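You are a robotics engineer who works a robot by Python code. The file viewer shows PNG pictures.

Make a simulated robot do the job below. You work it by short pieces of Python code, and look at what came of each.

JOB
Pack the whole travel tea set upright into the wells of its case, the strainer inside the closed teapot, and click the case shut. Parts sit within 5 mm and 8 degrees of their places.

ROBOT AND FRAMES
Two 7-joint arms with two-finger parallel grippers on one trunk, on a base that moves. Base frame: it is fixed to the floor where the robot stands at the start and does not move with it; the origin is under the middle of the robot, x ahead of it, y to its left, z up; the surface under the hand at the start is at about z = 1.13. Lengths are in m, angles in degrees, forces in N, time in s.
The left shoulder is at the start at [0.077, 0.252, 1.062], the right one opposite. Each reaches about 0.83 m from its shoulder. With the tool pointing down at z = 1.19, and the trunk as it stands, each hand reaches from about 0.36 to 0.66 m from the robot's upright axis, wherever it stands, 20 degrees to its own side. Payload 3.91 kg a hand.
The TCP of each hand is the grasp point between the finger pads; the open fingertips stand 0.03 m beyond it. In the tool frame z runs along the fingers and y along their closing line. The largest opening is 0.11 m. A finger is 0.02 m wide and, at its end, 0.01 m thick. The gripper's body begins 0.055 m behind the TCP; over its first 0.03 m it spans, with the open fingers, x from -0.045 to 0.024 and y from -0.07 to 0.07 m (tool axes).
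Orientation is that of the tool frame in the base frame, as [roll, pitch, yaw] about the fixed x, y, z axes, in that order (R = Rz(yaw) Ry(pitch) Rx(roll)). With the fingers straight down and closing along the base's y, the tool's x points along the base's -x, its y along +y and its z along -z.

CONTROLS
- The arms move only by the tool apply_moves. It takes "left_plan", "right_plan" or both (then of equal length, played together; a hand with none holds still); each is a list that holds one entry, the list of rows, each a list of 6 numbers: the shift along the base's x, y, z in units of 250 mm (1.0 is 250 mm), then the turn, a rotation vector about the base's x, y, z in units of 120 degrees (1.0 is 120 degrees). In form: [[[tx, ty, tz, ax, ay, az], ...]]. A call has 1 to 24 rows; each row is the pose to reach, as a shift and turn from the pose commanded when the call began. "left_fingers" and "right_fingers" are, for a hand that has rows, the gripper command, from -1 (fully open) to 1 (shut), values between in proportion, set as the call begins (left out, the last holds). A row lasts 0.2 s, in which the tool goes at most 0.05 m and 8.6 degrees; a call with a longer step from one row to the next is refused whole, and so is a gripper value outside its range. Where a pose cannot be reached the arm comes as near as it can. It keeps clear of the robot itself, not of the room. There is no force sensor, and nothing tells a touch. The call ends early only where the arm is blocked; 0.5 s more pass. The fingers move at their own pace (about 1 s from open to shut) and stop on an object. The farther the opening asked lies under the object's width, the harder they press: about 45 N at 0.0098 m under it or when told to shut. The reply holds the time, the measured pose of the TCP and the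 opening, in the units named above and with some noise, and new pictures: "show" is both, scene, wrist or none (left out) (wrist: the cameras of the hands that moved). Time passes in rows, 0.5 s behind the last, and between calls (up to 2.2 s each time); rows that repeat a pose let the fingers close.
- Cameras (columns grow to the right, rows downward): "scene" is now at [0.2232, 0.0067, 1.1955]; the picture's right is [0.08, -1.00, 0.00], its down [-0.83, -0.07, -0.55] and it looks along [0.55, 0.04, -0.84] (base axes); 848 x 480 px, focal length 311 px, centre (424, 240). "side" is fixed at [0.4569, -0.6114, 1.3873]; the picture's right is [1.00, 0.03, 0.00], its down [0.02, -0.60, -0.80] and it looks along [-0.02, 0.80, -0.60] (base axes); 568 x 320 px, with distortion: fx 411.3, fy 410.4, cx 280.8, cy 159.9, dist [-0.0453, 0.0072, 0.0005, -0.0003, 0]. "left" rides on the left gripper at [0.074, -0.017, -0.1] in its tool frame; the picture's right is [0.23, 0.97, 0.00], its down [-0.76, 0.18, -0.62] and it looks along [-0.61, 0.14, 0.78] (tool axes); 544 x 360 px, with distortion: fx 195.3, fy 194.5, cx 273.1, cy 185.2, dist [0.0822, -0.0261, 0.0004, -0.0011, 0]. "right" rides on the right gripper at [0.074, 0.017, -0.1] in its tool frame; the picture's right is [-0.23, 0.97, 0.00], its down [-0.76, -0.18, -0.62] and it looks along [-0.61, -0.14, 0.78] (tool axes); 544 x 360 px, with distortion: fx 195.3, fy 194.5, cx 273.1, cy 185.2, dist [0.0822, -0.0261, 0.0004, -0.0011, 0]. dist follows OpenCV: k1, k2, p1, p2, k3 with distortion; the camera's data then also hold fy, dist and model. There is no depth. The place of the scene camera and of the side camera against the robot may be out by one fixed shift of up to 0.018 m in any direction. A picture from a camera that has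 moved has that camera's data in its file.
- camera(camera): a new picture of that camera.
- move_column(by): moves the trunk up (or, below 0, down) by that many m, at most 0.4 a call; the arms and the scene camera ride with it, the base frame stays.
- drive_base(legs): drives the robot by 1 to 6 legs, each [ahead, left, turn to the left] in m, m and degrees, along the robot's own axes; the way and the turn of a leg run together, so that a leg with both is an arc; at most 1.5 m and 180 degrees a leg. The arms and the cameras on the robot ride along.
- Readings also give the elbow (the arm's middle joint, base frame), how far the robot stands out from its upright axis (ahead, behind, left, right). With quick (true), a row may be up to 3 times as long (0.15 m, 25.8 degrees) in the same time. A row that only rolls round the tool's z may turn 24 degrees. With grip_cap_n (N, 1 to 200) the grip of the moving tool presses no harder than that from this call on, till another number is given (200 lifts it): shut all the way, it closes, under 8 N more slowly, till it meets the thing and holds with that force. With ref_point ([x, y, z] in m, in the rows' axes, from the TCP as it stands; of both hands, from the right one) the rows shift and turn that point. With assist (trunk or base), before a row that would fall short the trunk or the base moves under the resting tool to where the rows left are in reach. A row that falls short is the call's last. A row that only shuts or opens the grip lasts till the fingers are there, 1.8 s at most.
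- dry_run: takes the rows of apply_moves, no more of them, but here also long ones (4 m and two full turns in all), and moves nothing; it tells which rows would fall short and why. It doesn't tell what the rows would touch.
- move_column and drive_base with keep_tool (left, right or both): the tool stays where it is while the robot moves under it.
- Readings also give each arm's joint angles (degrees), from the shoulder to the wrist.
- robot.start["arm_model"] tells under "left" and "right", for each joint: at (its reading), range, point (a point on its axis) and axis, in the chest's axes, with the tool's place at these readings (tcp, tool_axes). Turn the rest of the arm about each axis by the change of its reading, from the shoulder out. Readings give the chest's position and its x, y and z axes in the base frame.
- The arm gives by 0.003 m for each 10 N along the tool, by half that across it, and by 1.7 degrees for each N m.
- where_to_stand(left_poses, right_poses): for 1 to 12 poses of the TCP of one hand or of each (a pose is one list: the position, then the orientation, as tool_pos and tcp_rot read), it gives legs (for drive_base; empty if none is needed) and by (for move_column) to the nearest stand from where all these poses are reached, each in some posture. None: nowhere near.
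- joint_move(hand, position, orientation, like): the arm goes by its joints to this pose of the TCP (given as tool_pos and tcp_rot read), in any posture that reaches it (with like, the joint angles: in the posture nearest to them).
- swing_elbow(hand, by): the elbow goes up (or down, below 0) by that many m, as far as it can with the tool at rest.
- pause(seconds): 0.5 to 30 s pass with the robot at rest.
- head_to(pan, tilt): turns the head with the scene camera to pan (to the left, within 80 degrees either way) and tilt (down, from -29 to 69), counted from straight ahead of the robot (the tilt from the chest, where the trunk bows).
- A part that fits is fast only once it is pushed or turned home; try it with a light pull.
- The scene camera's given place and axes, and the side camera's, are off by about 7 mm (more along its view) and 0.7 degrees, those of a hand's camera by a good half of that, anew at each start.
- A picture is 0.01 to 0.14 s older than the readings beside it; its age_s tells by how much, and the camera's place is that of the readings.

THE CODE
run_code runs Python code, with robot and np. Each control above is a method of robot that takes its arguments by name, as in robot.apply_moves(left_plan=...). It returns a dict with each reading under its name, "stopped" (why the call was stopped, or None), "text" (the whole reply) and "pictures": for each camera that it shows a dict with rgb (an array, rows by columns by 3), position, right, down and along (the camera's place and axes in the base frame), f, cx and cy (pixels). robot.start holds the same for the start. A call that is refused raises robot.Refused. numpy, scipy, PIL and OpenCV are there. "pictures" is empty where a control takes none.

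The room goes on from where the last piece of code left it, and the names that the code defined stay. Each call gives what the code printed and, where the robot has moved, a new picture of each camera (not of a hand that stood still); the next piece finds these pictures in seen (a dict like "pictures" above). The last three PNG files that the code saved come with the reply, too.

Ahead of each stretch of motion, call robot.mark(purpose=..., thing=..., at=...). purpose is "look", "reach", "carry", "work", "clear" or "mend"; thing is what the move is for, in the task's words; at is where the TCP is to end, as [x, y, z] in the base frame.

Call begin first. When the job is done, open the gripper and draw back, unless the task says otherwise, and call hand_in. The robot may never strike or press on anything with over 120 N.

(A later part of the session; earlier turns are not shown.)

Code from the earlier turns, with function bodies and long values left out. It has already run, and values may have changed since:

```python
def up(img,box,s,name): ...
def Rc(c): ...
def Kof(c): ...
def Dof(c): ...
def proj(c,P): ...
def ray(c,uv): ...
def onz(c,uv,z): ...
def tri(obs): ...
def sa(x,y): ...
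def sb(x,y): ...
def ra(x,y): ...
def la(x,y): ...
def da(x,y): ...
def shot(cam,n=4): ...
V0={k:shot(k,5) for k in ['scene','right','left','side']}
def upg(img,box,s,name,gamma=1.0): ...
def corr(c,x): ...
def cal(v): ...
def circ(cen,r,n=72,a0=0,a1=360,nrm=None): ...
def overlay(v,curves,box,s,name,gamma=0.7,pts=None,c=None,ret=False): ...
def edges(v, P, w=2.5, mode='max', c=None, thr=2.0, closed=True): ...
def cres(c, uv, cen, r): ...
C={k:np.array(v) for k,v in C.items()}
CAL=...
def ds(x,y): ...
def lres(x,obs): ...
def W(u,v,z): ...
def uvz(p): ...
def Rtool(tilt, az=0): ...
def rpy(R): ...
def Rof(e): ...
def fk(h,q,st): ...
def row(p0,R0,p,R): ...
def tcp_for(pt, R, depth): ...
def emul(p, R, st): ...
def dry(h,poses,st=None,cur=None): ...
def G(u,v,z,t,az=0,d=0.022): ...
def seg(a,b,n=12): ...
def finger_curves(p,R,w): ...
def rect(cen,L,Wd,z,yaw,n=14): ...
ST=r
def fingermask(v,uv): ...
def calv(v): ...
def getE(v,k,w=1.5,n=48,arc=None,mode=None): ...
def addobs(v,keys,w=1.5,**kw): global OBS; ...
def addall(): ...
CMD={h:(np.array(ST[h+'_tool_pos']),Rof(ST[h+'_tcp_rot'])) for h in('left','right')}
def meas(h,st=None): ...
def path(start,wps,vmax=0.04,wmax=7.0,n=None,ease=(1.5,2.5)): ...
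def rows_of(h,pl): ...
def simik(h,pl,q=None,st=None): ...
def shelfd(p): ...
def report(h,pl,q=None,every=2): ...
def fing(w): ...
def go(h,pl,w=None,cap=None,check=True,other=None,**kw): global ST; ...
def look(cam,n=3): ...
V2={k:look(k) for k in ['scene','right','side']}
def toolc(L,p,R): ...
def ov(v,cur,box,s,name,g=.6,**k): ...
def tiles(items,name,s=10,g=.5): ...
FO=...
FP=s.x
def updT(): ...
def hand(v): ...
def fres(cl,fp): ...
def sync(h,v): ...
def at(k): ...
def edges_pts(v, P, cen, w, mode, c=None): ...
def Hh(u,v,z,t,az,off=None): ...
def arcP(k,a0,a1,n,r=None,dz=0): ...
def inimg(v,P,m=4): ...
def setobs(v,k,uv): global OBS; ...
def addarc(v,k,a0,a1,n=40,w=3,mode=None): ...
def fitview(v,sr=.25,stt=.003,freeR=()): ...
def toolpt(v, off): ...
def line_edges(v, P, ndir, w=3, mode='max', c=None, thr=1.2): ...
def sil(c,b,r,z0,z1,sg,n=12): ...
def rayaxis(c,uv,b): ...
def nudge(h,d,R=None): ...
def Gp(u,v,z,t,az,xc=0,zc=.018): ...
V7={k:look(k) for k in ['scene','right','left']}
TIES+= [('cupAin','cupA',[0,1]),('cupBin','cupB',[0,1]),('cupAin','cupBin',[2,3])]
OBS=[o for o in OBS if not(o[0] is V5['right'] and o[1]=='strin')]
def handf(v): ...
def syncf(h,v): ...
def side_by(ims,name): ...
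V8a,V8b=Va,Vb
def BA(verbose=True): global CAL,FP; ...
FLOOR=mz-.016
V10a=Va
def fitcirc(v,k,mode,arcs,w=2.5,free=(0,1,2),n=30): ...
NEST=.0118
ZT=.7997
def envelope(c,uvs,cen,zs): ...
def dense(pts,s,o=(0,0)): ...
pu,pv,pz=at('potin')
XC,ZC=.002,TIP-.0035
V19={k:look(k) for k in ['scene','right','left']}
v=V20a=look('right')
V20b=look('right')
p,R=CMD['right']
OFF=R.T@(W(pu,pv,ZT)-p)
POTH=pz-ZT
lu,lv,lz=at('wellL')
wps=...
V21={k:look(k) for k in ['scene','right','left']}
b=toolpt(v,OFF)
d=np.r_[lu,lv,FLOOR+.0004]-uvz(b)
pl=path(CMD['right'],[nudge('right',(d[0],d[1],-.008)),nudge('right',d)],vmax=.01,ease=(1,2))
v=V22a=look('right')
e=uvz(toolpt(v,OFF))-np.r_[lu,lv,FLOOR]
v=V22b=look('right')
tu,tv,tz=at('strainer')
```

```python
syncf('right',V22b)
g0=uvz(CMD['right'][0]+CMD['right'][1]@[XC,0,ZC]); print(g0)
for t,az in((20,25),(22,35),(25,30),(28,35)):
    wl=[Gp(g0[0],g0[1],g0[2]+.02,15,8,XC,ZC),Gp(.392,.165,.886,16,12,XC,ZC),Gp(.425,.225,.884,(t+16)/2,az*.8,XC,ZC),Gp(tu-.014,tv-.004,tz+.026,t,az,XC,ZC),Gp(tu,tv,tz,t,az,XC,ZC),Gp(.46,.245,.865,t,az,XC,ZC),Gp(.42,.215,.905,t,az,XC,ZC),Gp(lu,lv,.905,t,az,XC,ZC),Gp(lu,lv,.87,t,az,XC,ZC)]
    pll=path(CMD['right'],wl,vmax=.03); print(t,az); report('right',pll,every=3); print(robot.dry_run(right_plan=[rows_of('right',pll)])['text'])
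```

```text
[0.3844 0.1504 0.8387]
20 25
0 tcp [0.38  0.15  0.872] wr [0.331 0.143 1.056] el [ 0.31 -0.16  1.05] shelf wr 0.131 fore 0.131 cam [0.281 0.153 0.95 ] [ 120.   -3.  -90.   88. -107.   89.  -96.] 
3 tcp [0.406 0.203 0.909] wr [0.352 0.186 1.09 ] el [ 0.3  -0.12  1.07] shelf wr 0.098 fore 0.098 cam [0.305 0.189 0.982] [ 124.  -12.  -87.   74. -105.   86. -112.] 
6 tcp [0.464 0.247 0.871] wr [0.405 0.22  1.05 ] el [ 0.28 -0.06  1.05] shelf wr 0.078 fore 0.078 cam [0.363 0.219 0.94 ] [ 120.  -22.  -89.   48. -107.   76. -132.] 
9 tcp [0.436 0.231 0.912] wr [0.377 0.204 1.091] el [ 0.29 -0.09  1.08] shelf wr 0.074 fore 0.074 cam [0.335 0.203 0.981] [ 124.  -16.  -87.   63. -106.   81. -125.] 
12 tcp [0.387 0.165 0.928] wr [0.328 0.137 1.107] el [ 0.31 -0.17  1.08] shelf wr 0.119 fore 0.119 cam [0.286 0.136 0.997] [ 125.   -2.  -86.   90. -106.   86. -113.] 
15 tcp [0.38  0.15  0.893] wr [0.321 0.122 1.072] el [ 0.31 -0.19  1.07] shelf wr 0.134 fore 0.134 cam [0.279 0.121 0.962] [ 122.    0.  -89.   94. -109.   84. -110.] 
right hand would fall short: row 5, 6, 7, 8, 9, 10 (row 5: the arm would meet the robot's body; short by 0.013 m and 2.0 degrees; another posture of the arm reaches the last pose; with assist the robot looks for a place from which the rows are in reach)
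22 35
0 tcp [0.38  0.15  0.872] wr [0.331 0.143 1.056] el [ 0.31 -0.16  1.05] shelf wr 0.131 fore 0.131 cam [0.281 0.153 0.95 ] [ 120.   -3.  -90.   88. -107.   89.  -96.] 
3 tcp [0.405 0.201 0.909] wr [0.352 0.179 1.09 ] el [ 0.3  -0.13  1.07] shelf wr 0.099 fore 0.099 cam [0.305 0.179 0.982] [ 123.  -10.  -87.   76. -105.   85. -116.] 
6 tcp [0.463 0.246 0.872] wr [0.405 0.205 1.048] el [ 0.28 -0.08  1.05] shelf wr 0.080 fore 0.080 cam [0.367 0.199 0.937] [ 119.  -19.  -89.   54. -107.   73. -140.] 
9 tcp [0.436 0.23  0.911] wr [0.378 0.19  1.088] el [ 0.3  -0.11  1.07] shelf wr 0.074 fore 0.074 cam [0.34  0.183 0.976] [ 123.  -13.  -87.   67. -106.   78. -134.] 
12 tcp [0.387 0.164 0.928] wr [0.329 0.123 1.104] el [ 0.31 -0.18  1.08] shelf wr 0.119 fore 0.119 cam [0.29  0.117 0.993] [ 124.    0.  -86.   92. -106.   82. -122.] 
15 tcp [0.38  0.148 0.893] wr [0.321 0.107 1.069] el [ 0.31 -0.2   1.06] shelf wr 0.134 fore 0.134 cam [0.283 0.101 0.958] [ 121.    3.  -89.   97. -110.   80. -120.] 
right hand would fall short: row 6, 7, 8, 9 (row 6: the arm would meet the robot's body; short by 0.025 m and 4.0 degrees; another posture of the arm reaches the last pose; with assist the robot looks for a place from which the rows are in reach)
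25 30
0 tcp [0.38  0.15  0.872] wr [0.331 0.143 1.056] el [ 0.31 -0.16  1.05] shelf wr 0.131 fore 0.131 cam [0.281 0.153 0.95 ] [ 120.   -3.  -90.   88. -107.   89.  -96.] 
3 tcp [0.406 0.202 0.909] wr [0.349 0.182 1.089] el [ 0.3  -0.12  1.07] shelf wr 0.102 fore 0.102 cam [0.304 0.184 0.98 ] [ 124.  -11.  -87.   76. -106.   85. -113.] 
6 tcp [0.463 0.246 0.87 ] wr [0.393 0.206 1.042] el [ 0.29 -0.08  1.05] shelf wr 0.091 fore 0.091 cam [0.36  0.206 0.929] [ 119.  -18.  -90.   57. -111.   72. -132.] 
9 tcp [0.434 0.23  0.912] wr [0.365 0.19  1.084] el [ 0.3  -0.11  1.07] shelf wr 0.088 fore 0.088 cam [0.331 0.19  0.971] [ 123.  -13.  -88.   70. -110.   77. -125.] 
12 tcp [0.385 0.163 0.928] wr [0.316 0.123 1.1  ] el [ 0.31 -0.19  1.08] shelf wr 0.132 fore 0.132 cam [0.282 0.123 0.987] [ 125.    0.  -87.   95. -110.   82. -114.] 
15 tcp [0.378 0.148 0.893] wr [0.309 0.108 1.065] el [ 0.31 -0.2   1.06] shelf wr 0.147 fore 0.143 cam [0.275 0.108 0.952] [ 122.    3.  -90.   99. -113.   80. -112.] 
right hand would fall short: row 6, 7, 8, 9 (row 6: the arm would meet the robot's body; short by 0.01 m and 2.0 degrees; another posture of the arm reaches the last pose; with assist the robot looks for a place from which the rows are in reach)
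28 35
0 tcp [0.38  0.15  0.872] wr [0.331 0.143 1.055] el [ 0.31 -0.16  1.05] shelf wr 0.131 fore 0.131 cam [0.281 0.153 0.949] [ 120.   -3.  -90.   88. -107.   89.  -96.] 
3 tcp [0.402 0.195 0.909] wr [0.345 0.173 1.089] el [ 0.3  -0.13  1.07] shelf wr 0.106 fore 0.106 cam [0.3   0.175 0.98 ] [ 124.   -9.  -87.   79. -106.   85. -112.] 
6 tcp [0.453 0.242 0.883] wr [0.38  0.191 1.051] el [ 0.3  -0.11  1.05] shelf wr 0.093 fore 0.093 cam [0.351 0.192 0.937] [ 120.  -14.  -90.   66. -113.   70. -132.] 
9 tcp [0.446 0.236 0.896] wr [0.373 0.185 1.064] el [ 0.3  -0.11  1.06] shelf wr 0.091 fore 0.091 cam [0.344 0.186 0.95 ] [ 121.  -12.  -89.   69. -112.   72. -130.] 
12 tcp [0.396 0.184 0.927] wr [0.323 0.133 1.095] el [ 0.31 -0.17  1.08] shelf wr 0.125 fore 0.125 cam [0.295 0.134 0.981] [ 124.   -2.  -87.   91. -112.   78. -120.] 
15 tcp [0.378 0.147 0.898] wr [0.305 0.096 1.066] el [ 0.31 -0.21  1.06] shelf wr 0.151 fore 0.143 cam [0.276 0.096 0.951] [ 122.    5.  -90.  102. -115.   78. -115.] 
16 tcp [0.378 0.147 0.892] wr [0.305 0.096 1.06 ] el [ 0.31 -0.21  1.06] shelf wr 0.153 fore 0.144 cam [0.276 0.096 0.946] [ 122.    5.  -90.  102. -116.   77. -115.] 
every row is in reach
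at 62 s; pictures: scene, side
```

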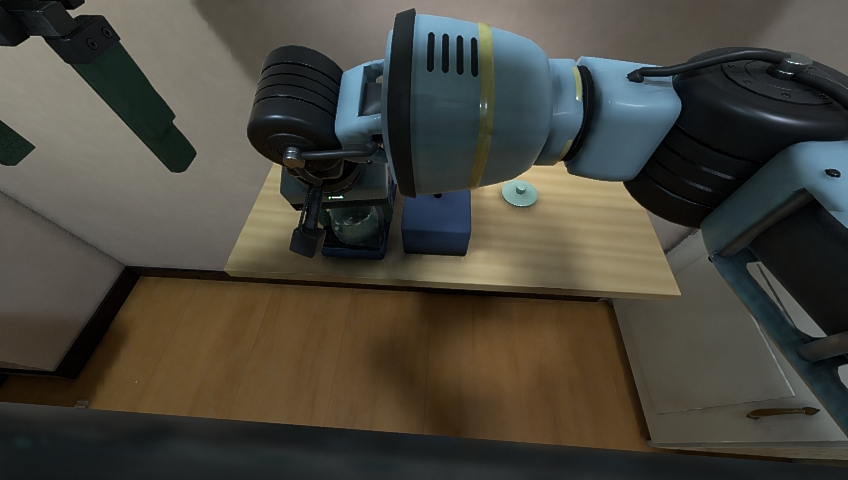

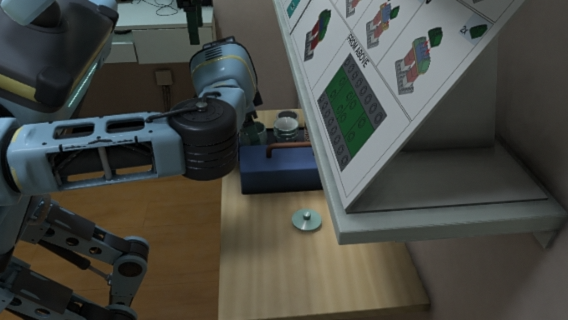

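```python
ku,kv,kz=at('potlid')
kn,e=tri([(calv(V0['scene']),sb(270,487)),(calv(V2['right']),(240+1128/5.5,278/5.5)),(calv(V7['right']),(220+40.8,75+104.5)),(calv(V19['right']),(150+1018/4,50+383/4)),(calv(V8a),(1193/4.6,90+490/4.6))]); print('knob top',uvz(kn),e)
wr=[Gp(g0[0],g0[1],g0[2]+.018,15,8,XC,ZC),Gp(.382,.145,.888,15,8,XC,ZC),Gp(.376,.09,.918,15,8,XC,ZC),Gp(.375,.01,.925,15,8,XC,ZC),Gp(.39,-.075,.895,15,8,XC,ZC),Gp(.43,-.103,.86,15,8,XC,ZC),Gp(ku-.018,kv-.002,.84,15,8,XC,ZC)]
plr=path(CMD['right'],wr,vmax=.036,ease=(4,3)); report('right',plr,every=2)
for t,az in((18,-15),(20,-25),(15,-30)):
    wl=[Gp(.36,.275,.96,t*.6,az*.6),Gp(tu-.03,tv+.008,tz+.03,t,az),Gp(tu,tv,tz,t,az),Gp(.44,.235,.885,t,az),Gp(lu,lv,.905,t,az),Gp(lu,lv,.868,t,az)]
    a=path(CMD['left'],wl[:2],n=len(plr))+[wl[2],wl[3],wl[4],wl[5]]
    print(t,az,robot.dry_run(left_plan=[rows_of('left',a)],right_plan=[rows_of('right',plr+[plr[-1]]*4)])['text'])
```

```text
knob top [ 0.4784 -0.0996  0.8201] [array([ 0.2, -0.3]), array([-0.2, -0.1]), array([-0.1, -0.2]), array([ 0.2, -0.5]), array([0.4, 0.3])]
0 tcp [0.38  0.15  0.867] wr [0.331 0.143 1.05 ] el [ 0.31 -0.16  1.05] shelf wr 0.134 fore 0.134 cam [0.281 0.153 0.944] [ 120.   -3.  -90.   88. -107.   88.  -96.] 
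2 tcp [0.379 0.148 0.9  ] wr [0.33  0.141 1.084] el [ 0.31 -0.17  1.07] shelf wr 0.121 fore 0.121 cam [0.28  0.151 0.978] [ 123.   -3.  -87.   89. -104.   91.  -97.] 
4 tcp [0.373 0.103 0.939] wr [0.324 0.096 1.122] el [ 0.31 -0.21  1.09] shelf wr 0.123 fore 0.123 cam [0.274 0.106 1.016] [ 126.    5.  -84.   97. -101.   95.  -96.] 
6 tcp [0.37  0.037 0.948] wr [0.321 0.03  1.131] el [ 0.31 -0.28  1.09] shelf wr 0.126 fore 0.126 cam [0.271 0.04  1.025] [126.  16. -82. 108. -99.  96. -97.] 
8 tcp [ 0.374 -0.029  0.942] wr [ 0.325 -0.036  1.125] el [ 0.29 -0.34  1.08] shelf wr 0.122 fore 0.122 cam [ 0.275 -0.026  1.019] [ 125.   27.  -82.  115.  -99.   95. -101.] 
10 tcp [ 0.393 -0.085  0.911] wr [ 0.344 -0.091  1.095] el [ 0.27 -0.39  1.06] shelf wr 0.105 fore 0.105 cam [ 0.294 -0.081  0.989] [ 121.   37.  -83.  117. -102.   91. -108.] 
12 tcp [ 0.437 -0.104  0.876] wr [ 0.389 -0.111  1.059] el [ 0.26 -0.39  1.05] shelf wr 0.081 fore 0.081 cam [ 0.338 -0.101  0.953] [ 118.   37.  -86.  109. -106.   86. -117.] 
14 tcp [ 0.456 -0.102  0.864] wr [ 0.407 -0.109  1.047] el [ 0.27 -0.38  1.04] shelf wr 0.079 fore 0.079 cam [ 0.357 -0.099  0.941] [ 117.   36.  -86.  104. -107.   84. -119.] 
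18 -15 every row is in reach
20 -25 every row is in reach
15 -30 every row is in reach
at 62 s; pictures: scene, side
```

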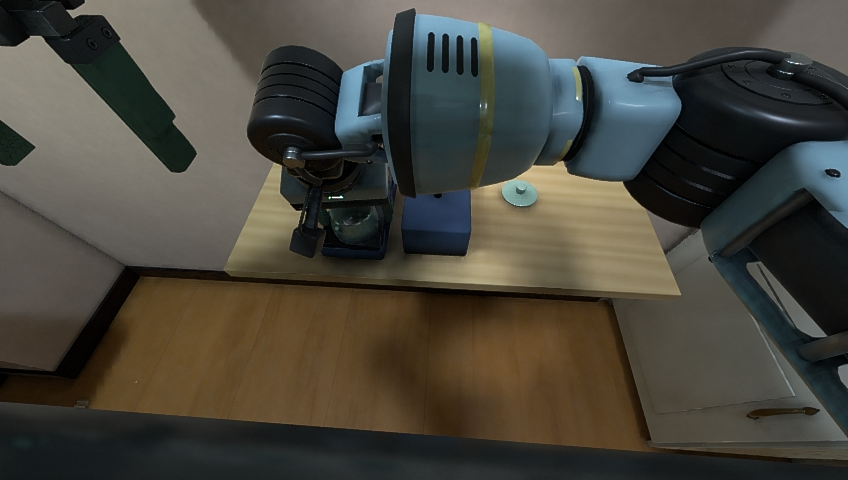

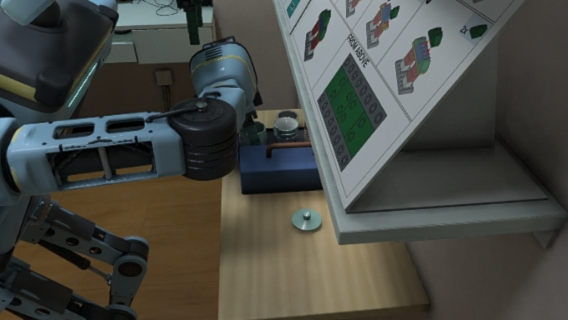

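```python
LT,LA=18,-15
wl=[Gp(.355,.278,.965,11,-9),Gp(tu-.026,tv+.008,tz+.03,LT,LA)]
pll=path(CMD['left'],wl,n=len(plr),ease=(8,3)); report('left',pll,every=2)
robot.mark(purpose='reach',thing='strainer (left hand) and teapot lid (right hand)',at=[float(x) for x in Gp(tu,tv,tz,LT,LA)[0]])
r=go('left',pll,w=.075,other=('right',plr))
V23={k:look(k) for k in ['scene','right','left']}
cur=[circ(C[k][:3],C[k][3],60) for k in('strin','strainer')]+[circ(W(lu,lv,FLOOR+POTH),C['potin'][3],50),circ(C['s1'][:3]+[0,0,2*NEST],.0295,40),rect(W(.4515,.1524,0),.217,.086,.8303,7.3)]
ov(V23['left'],cur,(0,0,380,240),3.6,'a.png',.6)
ov(V23['scene'],cur,(280,110,420,270),6,'b.png',.6)
```

```text
0 tcp [0.27  0.269 1.077] wr [0.269 0.269 1.268] el [0.09 0.52 1.28] shelf wr 0.178 fore 0.178 cam [0.196 0.252 1.177] [ 10. 133.  50. 124. 133. -83.  58.] 
2 tcp [0.279 0.271 1.067] wr [0.274 0.272 1.257] el [0.09 0.52 1.28] shelf wr 0.173 fore 0.173 cam [0.202 0.256 1.165] [  9. 133.  49. 124. 130. -81.  57.] 
4 tcp [0.297 0.275 1.045] wr [0.283 0.277 1.235] el [0.1  0.52 1.27] shelf wr 0.164 fore 0.164 cam [0.215 0.264 1.14 ] [  6. 132.  48. 125. 125. -77.  55.] 
6 tcp [0.325 0.279 1.013] wr [0.298 0.283 1.202] el [0.12 0.52 1.26] shelf wr 0.149 fore 0.149 cam [0.236 0.272 1.102] [  2. 132.  46. 125. 117. -71.  53.] 
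8 tcp [0.361 0.277 0.972] wr [0.322 0.284 1.158] el [0.14 0.52 1.25] shelf wr 0.125 fore 0.125 cam [0.266 0.276 1.055] [ -5. 133.  43. 124. 108. -63.  52.] 
10 tcp [0.399 0.272 0.93 ] wr [0.35  0.282 1.114] el [0.17 0.5  1.23] shelf wr 0.097 fore 0.097 cam [0.3   0.276 1.007] [-12. 136.  42. 120. 100. -55.  51.] 
12 tcp [0.434 0.265 0.892] wr [0.379 0.279 1.074] el [0.2  0.49 1.21] shelf wr 0.080 fore 0.080 cam [0.332 0.273 0.966] [-19. 140.  41. 114.  95. -49.  50.] 
14 tcp [0.446 0.262 0.879] wr [0.39  0.277 1.059] el [0.21 0.48 1.21] shelf wr 0.081 fore 0.081 cam [0.344 0.271 0.951] [-22. 141.  41. 111.  94. -47.  50.] 
left t 65.1 stopped None tcp [0.4461 0.262  0.878 ] err mm [-0.3  0.3 -0.7] rot err [0.03 0.1  0.2 ] w 0.0752 q [-26.1, 137.7, 48.0, 111.6, 90.8, -52.2, 50.3] elbow [0.211 0.499 1.184]
right t 65.1 stopped None tcp [ 0.4568 -0.1016  0.8634] err mm [ 0.9  0.5 -0.4] rot err [-0. -0.  0.] w 0.0817 q [117.5, 35.4, -86.8, 104.0, -106.7, 84.1, -118.9] elbow [ 0.266 -0.384  1.042]
{"left joints allow a turn about the tool's z of": [220.0, -120.0], "right joints allow a turn about the tool's z of": [310.0, -50.0]}
at 65 s; pictures: scene, right, left, side, a.png, b.png
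```

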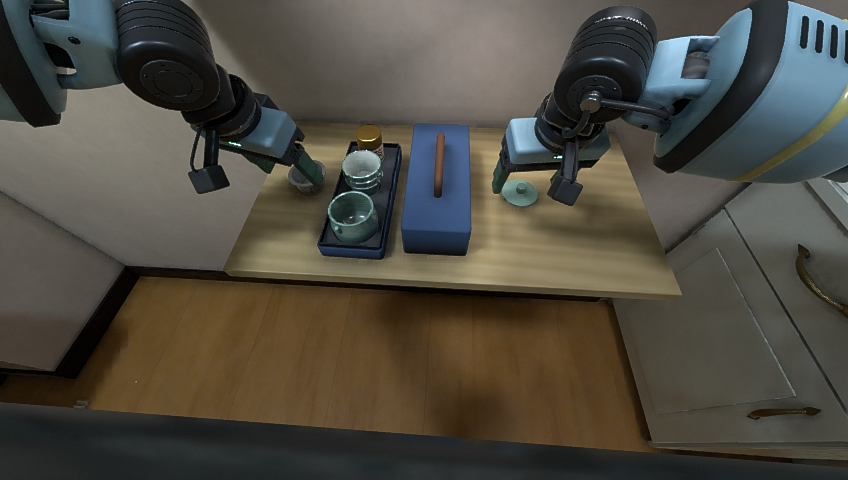

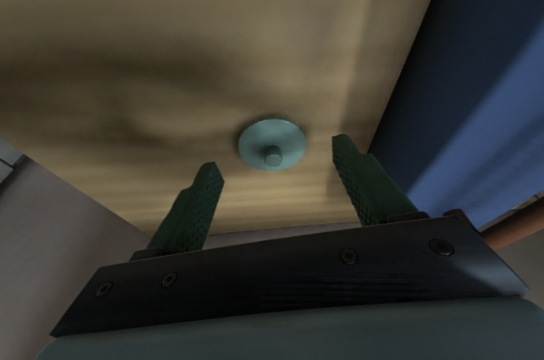

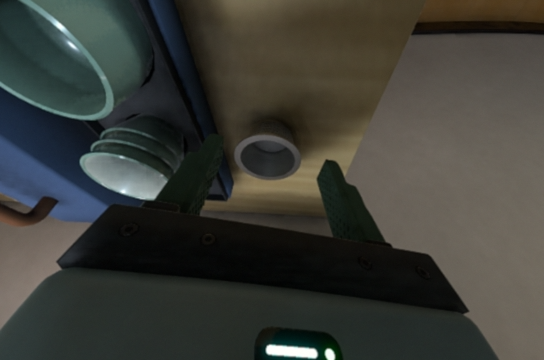

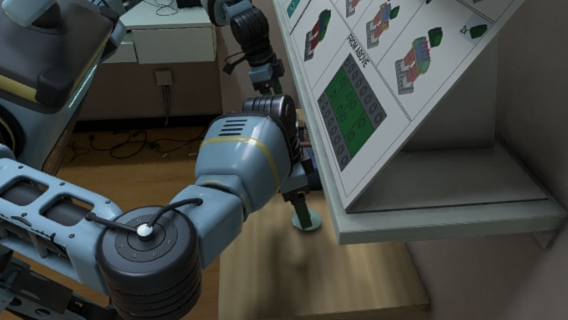

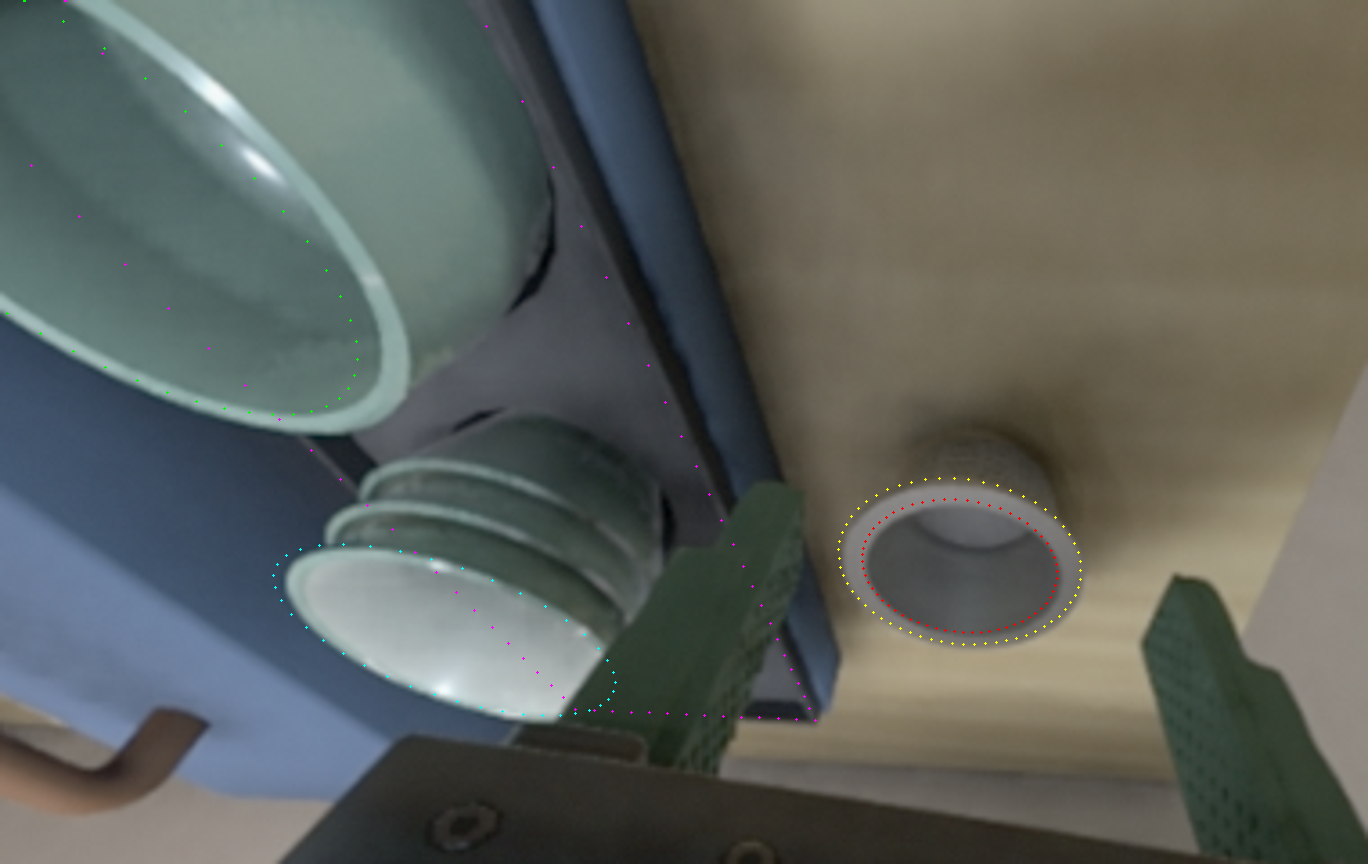

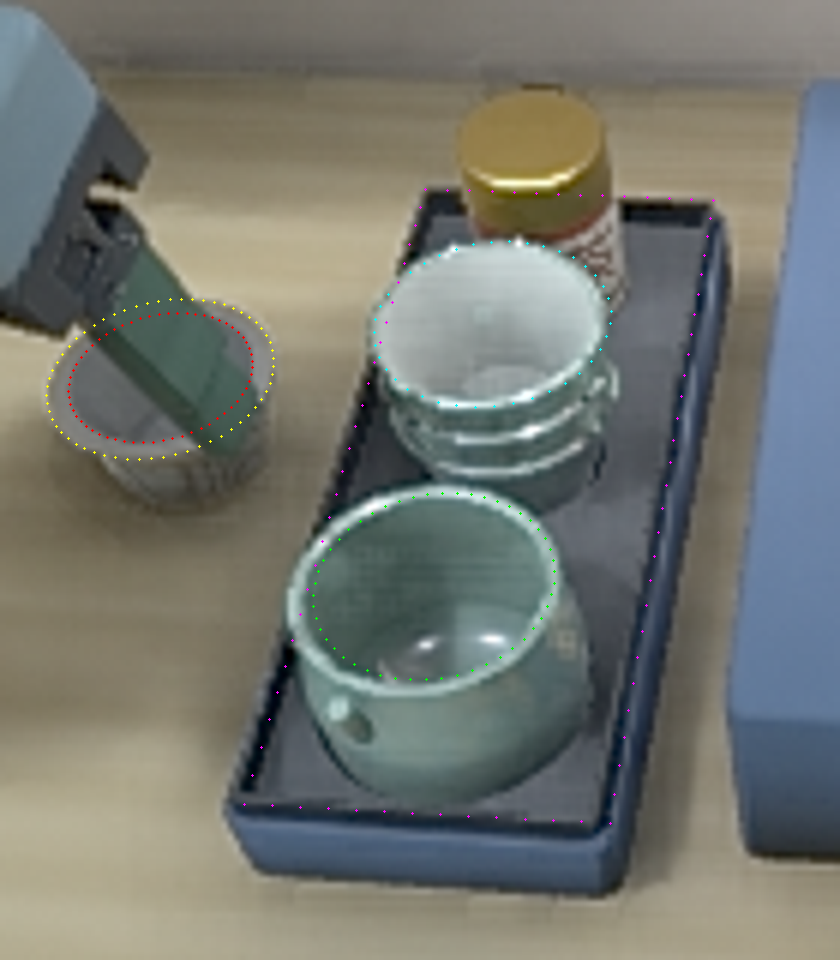

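```python
vl,vs,vr=V23['left'],V23['scene'],V23['right']
C['potin#2']=np.r_[W(lu-.001,lv+.0025,FLOOR+POTH),C['potin'][3]]
TIES+=[('potin#2','potin',[3])]
addarc(vl,'strin',0,355,60,3); addarc(vl,'strainer',0,355,60,2.5,'max'); addarc(vl,'potin#2',0,355,72,7)
addarc(vs,'potin#2',0,355,48,1.5); addarc(vs,'potlid',0,355,48,1.5); addarc(vr,'potlid',0,355,48,3)
FO+=[(vl,.075,+1,-1,(223.1,136.1)),(vl,.075,+1,+1,(326.7,159.7)),(vl,.075,-1,+1,(317.2,178.6))]
BA(False)
addarc(vl,'strin',0,355,60,1.5); addarc(vl,'strainer',0,355,60,1.5,'max'); addarc(vl,'potin#2',0,355,72,2.5); addarc(vs,'potin#2',0,355,48,1.2); addarc(vr,'potlid',0,355,48,1.5)
BA(); print(fres(CAL,FP).round(1))
ov(vl,[circ(C[k][:3],C[k][3],60) for k in('strin','strainer','potin#2')],(0,0,330,200),4.5,'a.png',.6,pts=np.concatenate([o[2] for o in OBS if o[0] is vl]))
upg(V10a['flt'],(345,85,465,180),10,'b.png',.7)
```

```text
scene [-0.12  0.01  0.95] [11.1  6.8 -2.8] sd [0.8 0.9 1. ]
right [ 0.5  -0.19  0.07] [ 1.3 -5.2  7. ] sd [0.3 0.7 0.8]
left [ 0.29  0.14 -0.55] [ 0.3 -0.1 -0.2] sd [0.3 0.8 0.9]
side [ 0.14 -0.33 -0.13] [0.1 3.4 3.1] sd [2.4 1.8 1.8]
finger [0.0095 0.0286 0.0003] [0.0001 0.0012 0.0003]
caddytop [ 0.5888 -0.2475  0.8684] 0.0192 sd [0.9 0.5 0.9] [0.2, 0.18, 0.51, 0.18, 0.2]
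cupA [ 0.3789 -0.0855  0.8389] 0.0297 sd [0.6 0.3 0.9] [0.11, 0.08, 0.13, 0.14, 0.07, 0.28]
cupAin [ 0.3791 -0.0856  0.8384] 0.0274 sd [0.7 0.4 0.9] [0.12, 0.33]
cupB [ 0.3761 -0.2335  0.839 ] 0.0297 sd [0.7 0.4 0.9] [0.07, 0.11, 0.07, 0.09, 0.08, 0.14]
cupBin [ 0.3759 -0.2336  0.8382] 0.0275 sd [0.7 0.4 0.9] [0.29, 0.23, 0.22, 0.25]
cupC [ 0.593  -0.1093  0.8389] 0.0301 sd [0.8 0.4 0.9] [0.11, 0.19, 0.12, 0.37, 0.19, 0.15]
cupCin [ 0.5773 -0.1089  0.8474] 0.0244 sd [7.2 1.  3.6] [0.27, 0.23]
potin [ 0.4772 -0.2086  0.855 ] 0.0277 sd [0.7 0.4 0.9] [0.14, 0.09, 0.35, 0.15, 0.17, 0.18]
potin#2 [0.3841 0.155  0.8612] 0.0278 sd [0.7 0.5 1. ] [0.1, 0.09]
potlid [ 0.4779 -0.0993  0.8052] 0.0296 sd [0.7 0.3 0.9] [0.15, 0.21, 0.09, 0.15, 0.16, 0.19]
strainer [0.4774 0.2525 0.831 ] 0.0305 sd [0.7 0.4 0.9] [0.1, 0.13, 0.15, 0.1, 0.13, 0.07]
strin [0.4775 0.2526 0.831 ] 0.0248 sd [0.7 0.4 0.9] [0.06, 0.06, 0.06, 0.06, 0.05, 0.09]
wellL [0.3852 0.1524 0.8221] 0.0347 sd [0.6 0.3 0.9] [0.2, 0.24, 0.23, 0.18, 0.2, 0.34]
wellM [0.4641 0.1524 0.8219] 0.0246 sd [0.7 0.3 0.9] [0.16, 0.18, 0.1, 0.15, 0.3, 0.13]
wellS [0.529  0.1525 0.8218] 0.021 sd [0.7 0.4 0.9] [0.14, 0.08, 0.13, 0.08, 0.11, 0.15]
view d [('sc', [0.7, -0.3, -0.3]), ('ri', [-0.4, 0.1, -0.1]), ('le', [-0.6, -0.1, 0.0]), ('si', [0.0, 0.0, -0.0]), ('sc', [-0.3, 0.0, 0.2]), ('ri', [-0.1, 0.2, -0.1]), ('le', [-0.5, -0.2, 0.2]), ('ri', [-0.6, 0.1, -0.6]), ('sc', [-0.3, 0.0, 0.0]), ('ri', [-0.5, 0.8, 0.2]), ('ri', [0.4, 0.2, -0.3]), ('ri', [0.7, -0.1, 0.2]), ('ri', [0.7, 0.3, 1.1]), ('sc', [-0.1, -0.0, 0.0]), ('ri', [-0.9, 0.2, -1.4]), ('ri', [0.8, 0.5, 0.3]), ('ri', [-0.0, -0.1, 0.1]), ('ri', [-0.0, -0.1, 0.1]), ('ri', [-0.4, 0.4, -0.1]), ('ri', [0.0, -0.4, -0.2]), ('ri', [0.5, 0.5, 0.2]), ('ri', [1.5, -0.2, -0.1]), ('ri', [0.4,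 0.1, -0.4]), ('ri', [0.1, 0.0, 0.1]), ('ri', [-0.1, -0.0, -0.1]), ('ri', [-0.6, 0.2, 0.4]), ('ri', [0.2, -0.6, 0.2]), ('ri', [0.2, -0.1, 0.6]), ('ri', [0.1, -0.6, 0.0]), ('ri', [0.9, -0.5, 0.3]), ('ri', [0.4, 0.3, -0.0]), ('ri', [-0.1, -0.9, 0.0]), ('le', [-1.3, -0.6, -0.6]), ('sc', [-0.1, 0.1, 0.1]), ('ri', [-0.4, 0.8, -0.2])]
[-0.4 -0.  -0.1 -0.   0.1  0.2 -0.1 -0.4 -0.   0.2 -0.4 -0.2  0.5 -0.2 -0.1  0.4 -0.1  0.   0.6 -0.3 -0.   0.3  1.1  0.4 -0.7 -0.6 -0.7  0.3]
at 65 s; pictures: a.png, b.png
```

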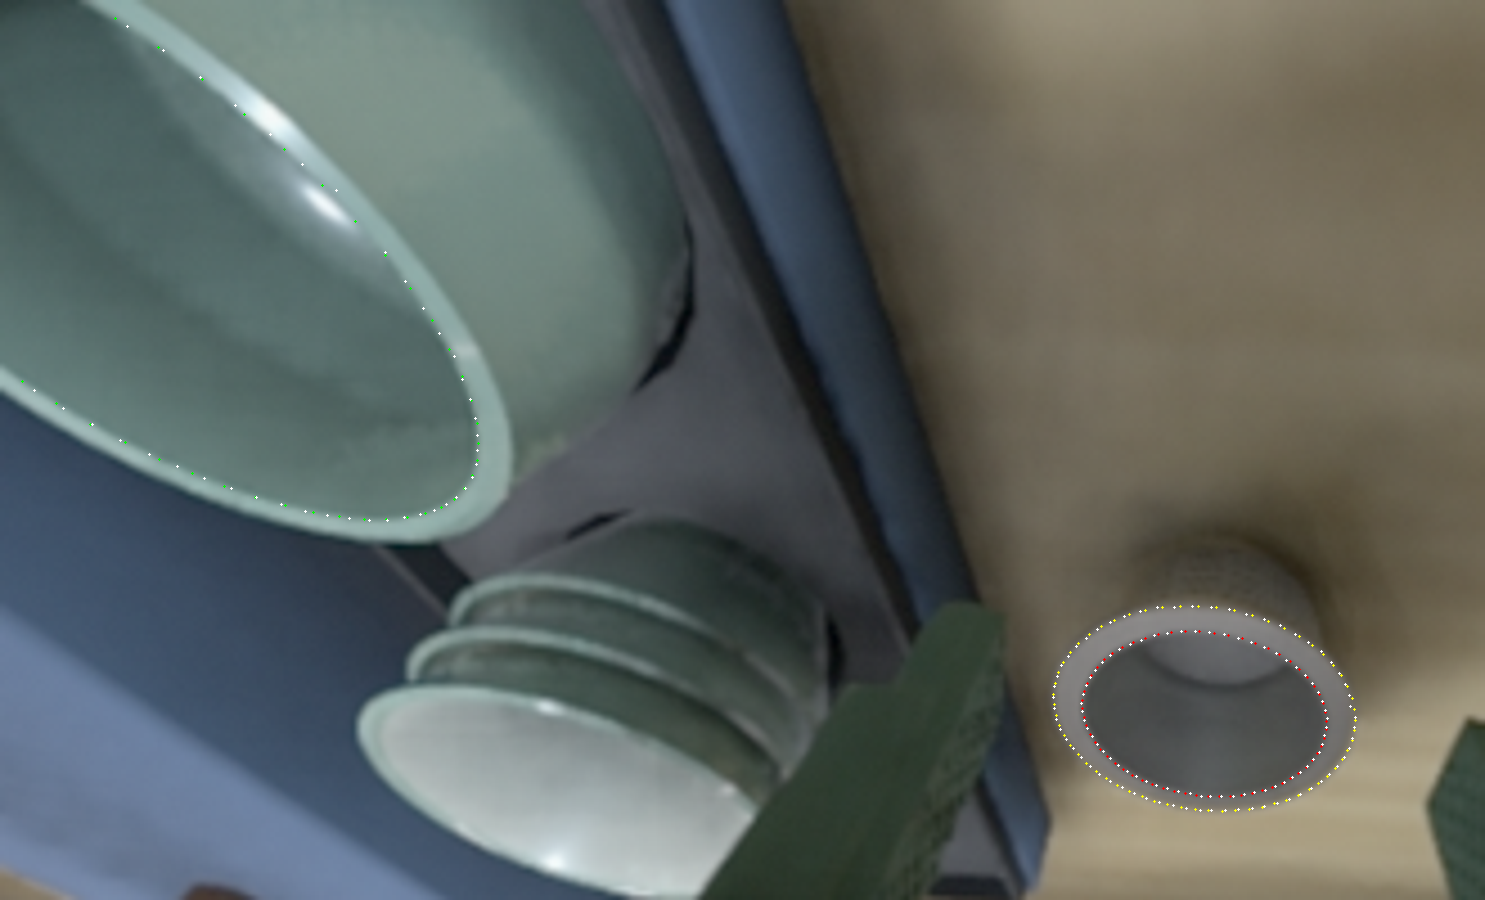

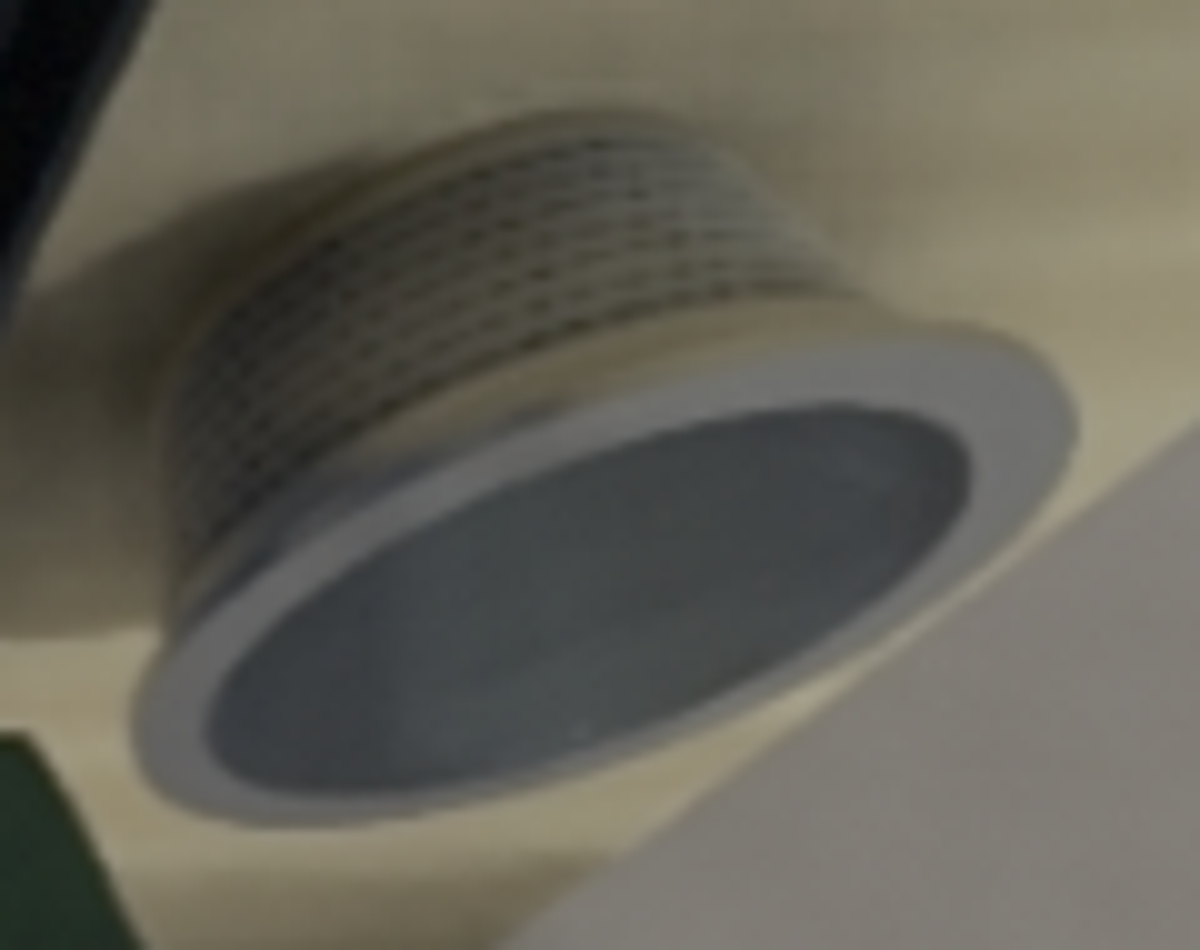

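```python
OBS=[o for o in OBS if o[1]!='cupCin']
ku,kv,kz=at('potlid'); tu,tv,tz=at('strainer'); ZT=.799
kc=C['potlid'][:3]
def kcur(r,z): return circ([*kc[:2],z],r,30)
cur=[kcur(.0073,.8195),kcur(.0073,.8088),kcur(.0296,kz)]
side_by([overlay(V2['right'],cur,(420,20,470,70),12,'',.9,c=calv(V2['right']),ret=True),overlay(V20b,cur,(400,100,455,150),12,'',.9,c=calv(V20a),ret=True)],'a.png')
sc_=C['strainer'][:3]
cur=[circ(sc_,.0305,40),circ(sc_-[0,0,.004],.0258,40),circ([*sc_[:2],ZT],.0215,40)]
ov(V10a,cur,(345,85,465,180),9,'b.png',.7)
```

```text
at 65 s; pictures: a.png, b.png
```

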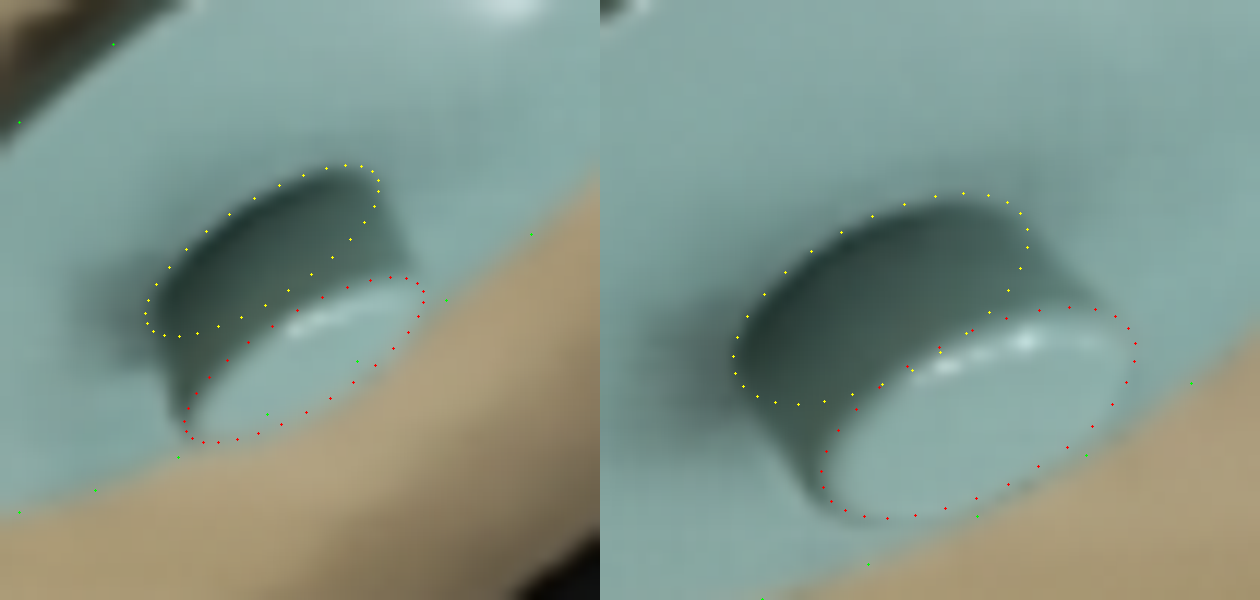

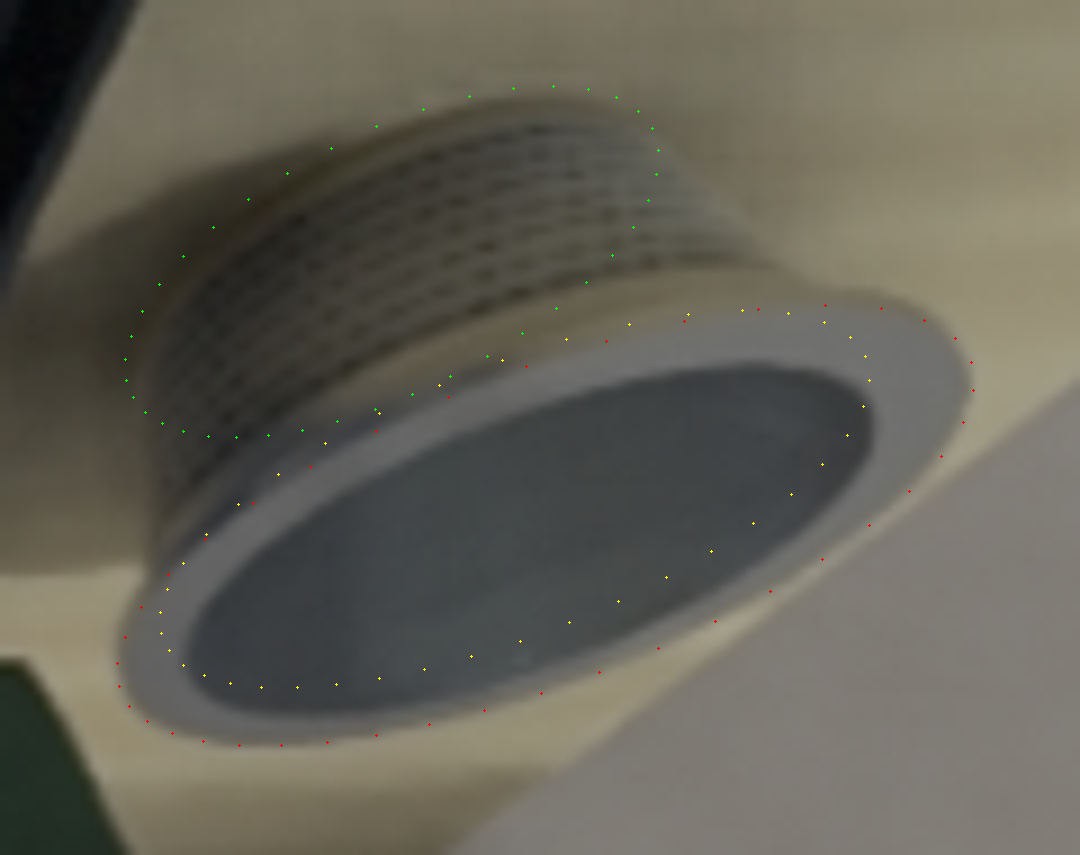

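```python
syncf('left',V23['left']); syncf('right',V23['right'])
pll=path(CMD['left'],[Gp(tu-.008,tv+.002,tz+.012,LT,LA,.003,.0252),Gp(tu,tv,tz,LT,LA,.003,.0252)],n=6,ease=(1.5,2.5))
plr=path(CMD['right'],[Gp(ku-.005,kv-.0006,.828,15,8,.002,.0266),Gp(ku,kv,.8155,15,8,.002,.0266)],n=6,ease=(1.5,2.5))
r=go('left',pll,other=('right',plr,.034))
vl=V24l=look('left'); vl['d']=V23['left']['d'].copy(); vr=V24r=look('right'); vr['d']=V23['right']['d'].copy()
addarc(vl,'strin',0,355,60,3.5); fitview(vl,.12,.0015); addarc(vl,'strin',0,355,60,1.5); addarc(vl,'strainer',0,355,60,1.5,'max'); addarc(vl,'potin#2',0,355,72,4); fitview(vl,.12,.0015)
addarc(vr,'potlid',0,355,48,3); fitview(vr,.12,.0015); addarc(vr,'potlid',0,355,48,1.5); fitview(vr,.12,.0015)
p,R=handf(vl); locL=R.T@(C['strainer'][:3]-p); print('flange in left tool',locL)
p,R=handf(vr); locR=R.T@(W(ku,kv,.8155)-p); print('knob in right tool',locR,'corner z',(p+R@[.0095,0,.0305])[2])
side_by([overlay(vl,[circ(C[k][:3],C[k][3],40) for k in('strin','strainer')],(190,90,360,220),4.5,'',.7,c=calv(vl),ret=True),overlay(vr,[kcur(.007,.82),kcur(.0296,kz)],(190,90,360,220),4.5,'',.7,c=calv(vr),ret=True)],'a.png')
```

```text
left t 66.9 stopped None tcp [0.4735 0.252  0.856 ] err mm [ 0.8 -1.8  0.1] rot err [ 0.07 -0.12 -0.17] w 0.0752 q [-34.5, 139.4, 54.1, 105.0, 88.0, -53.7, 48.3] elbow [0.232 0.488 1.153]
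right t 66.9 stopped None tcp [ 0.474  -0.1016  0.8431] err mm [ 1.  -1.6  1.4] rot err [-0.11  0.09 -0.03] w 0.049 q [115.9, 33.9, -87.6, 99.5, -108.1, 81.9, -121.5] elbow [ 0.27  -0.374  1.03 ]
{"left joints allow a turn about the tool's z of": [220.0, -120.0], "right joints allow a turn about the tool's z of": [310.0, -50.0]}
rot [ 0.02  0.   -0.01] shift uvz mm [-1.6  0.6 -1.8] dr [] [('strin', 60, 0.06)]
rot [ 0.05  0.   -0.  ] shift uvz mm [-1.7  0.6 -1.6] dr [] [('strin', 60, 0.08), ('strainer', 60, 0.07), ('potin#2', 17, 0.1)]
rot [ 0.01 -0.01 -0.01] shift uvz mm [ 1.1 -0.5  0.7] dr [] [('potlid', 28, 0.12)]
rot [ 0.05 -0.01  0.01] shift uvz mm [ 1.8 -0.7  0.4] dr [] [('potlid', 36, 0.27)]
flange in left tool [0.0028 0.0005 0.0248]
knob in right tool [0.0022 0.0007 0.0269] corner z 0.8101191375412323
at 67 s; pictures: scene, right, left, side, a.png
```

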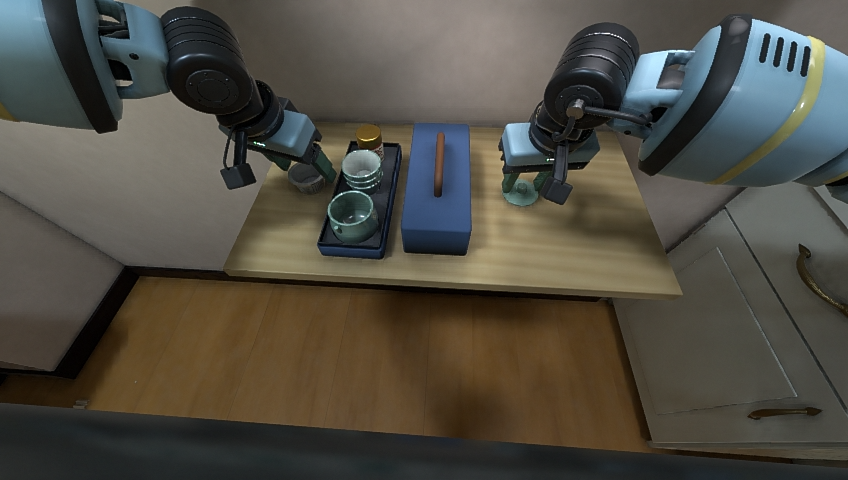

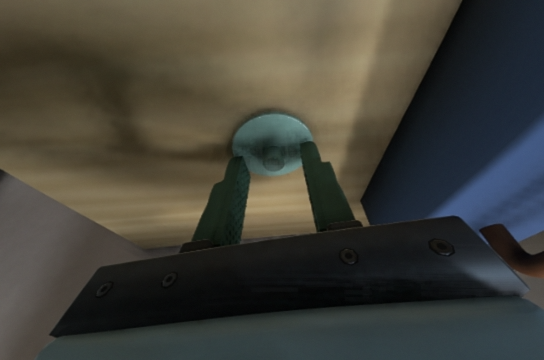

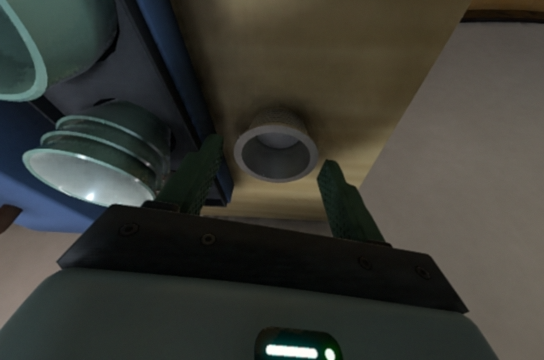

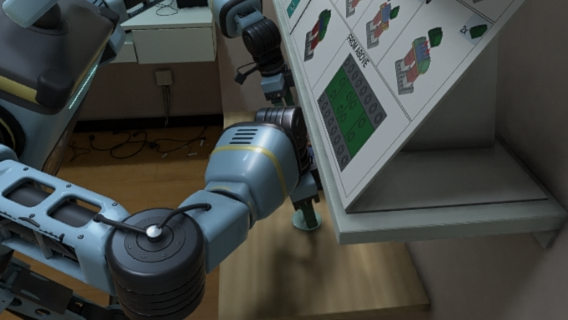

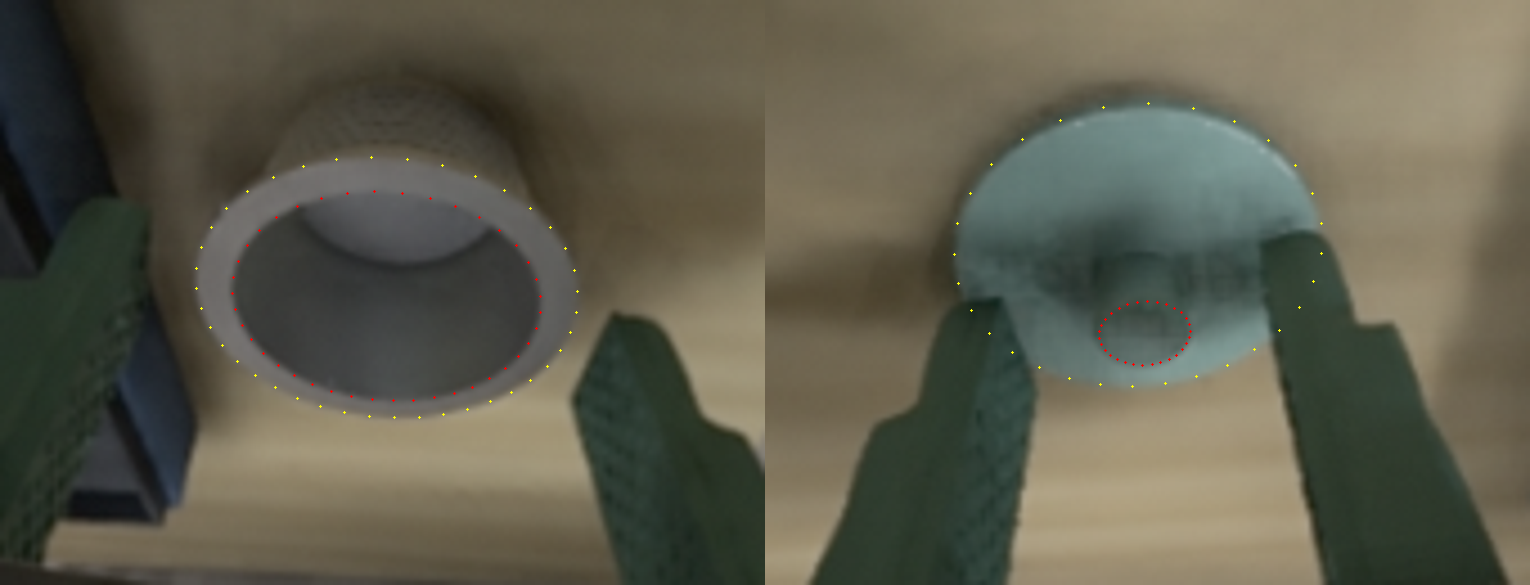

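```python
r=go('left',[CMD['left']],w=0,cap=10,check=False,other=('right',[CMD['right']],0))
vl=V25l=look('left'); vl['d']=V24l['d'].copy(); vr=V25r=look('right'); vr['d']=V24r['d'].copy()
side_by([overlay(vl,[circ(C[k][:3],C[k][3],40) for k in('strin','strainer')],(190,90,360,220),4.5,'',.7,c=calv(vl),ret=True),overlay(vr,[kcur(.007,.82),kcur(.0296,kz)],(190,90,360,220),4.5,'',.7,c=calv(vr),ret=True)],'a.png')
```

```text
left t 69.3 stopped None tcp [0.4734 0.252  0.8564] err mm [ 0.7 -1.8  0.5] rot err [ 0.13 -0.24 -0.14] w 0.0598 q [-34.4, 139.5, 54.1, 105.0, 88.0, -53.7, 48.4] elbow [0.232 0.488 1.153]
right t 69.3 stopped None tcp [ 0.474  -0.1016  0.8432] err mm [ 1.  -1.6  1.5] rot err [-0.11  0.09 -0.03] w 0.0144 q [115.9, 33.9, -87.6, 99.5, -108.1, 81.9, -121.5] elbow [ 0.27  -0.374  1.03 ]
{"left joints allow a turn about the tool's z of": [220.0, -120.0], "right joints allow a turn about the tool's z of": [310.0, -50.0]}
at 69 s; pictures: scene, right, left, side, a.png
```

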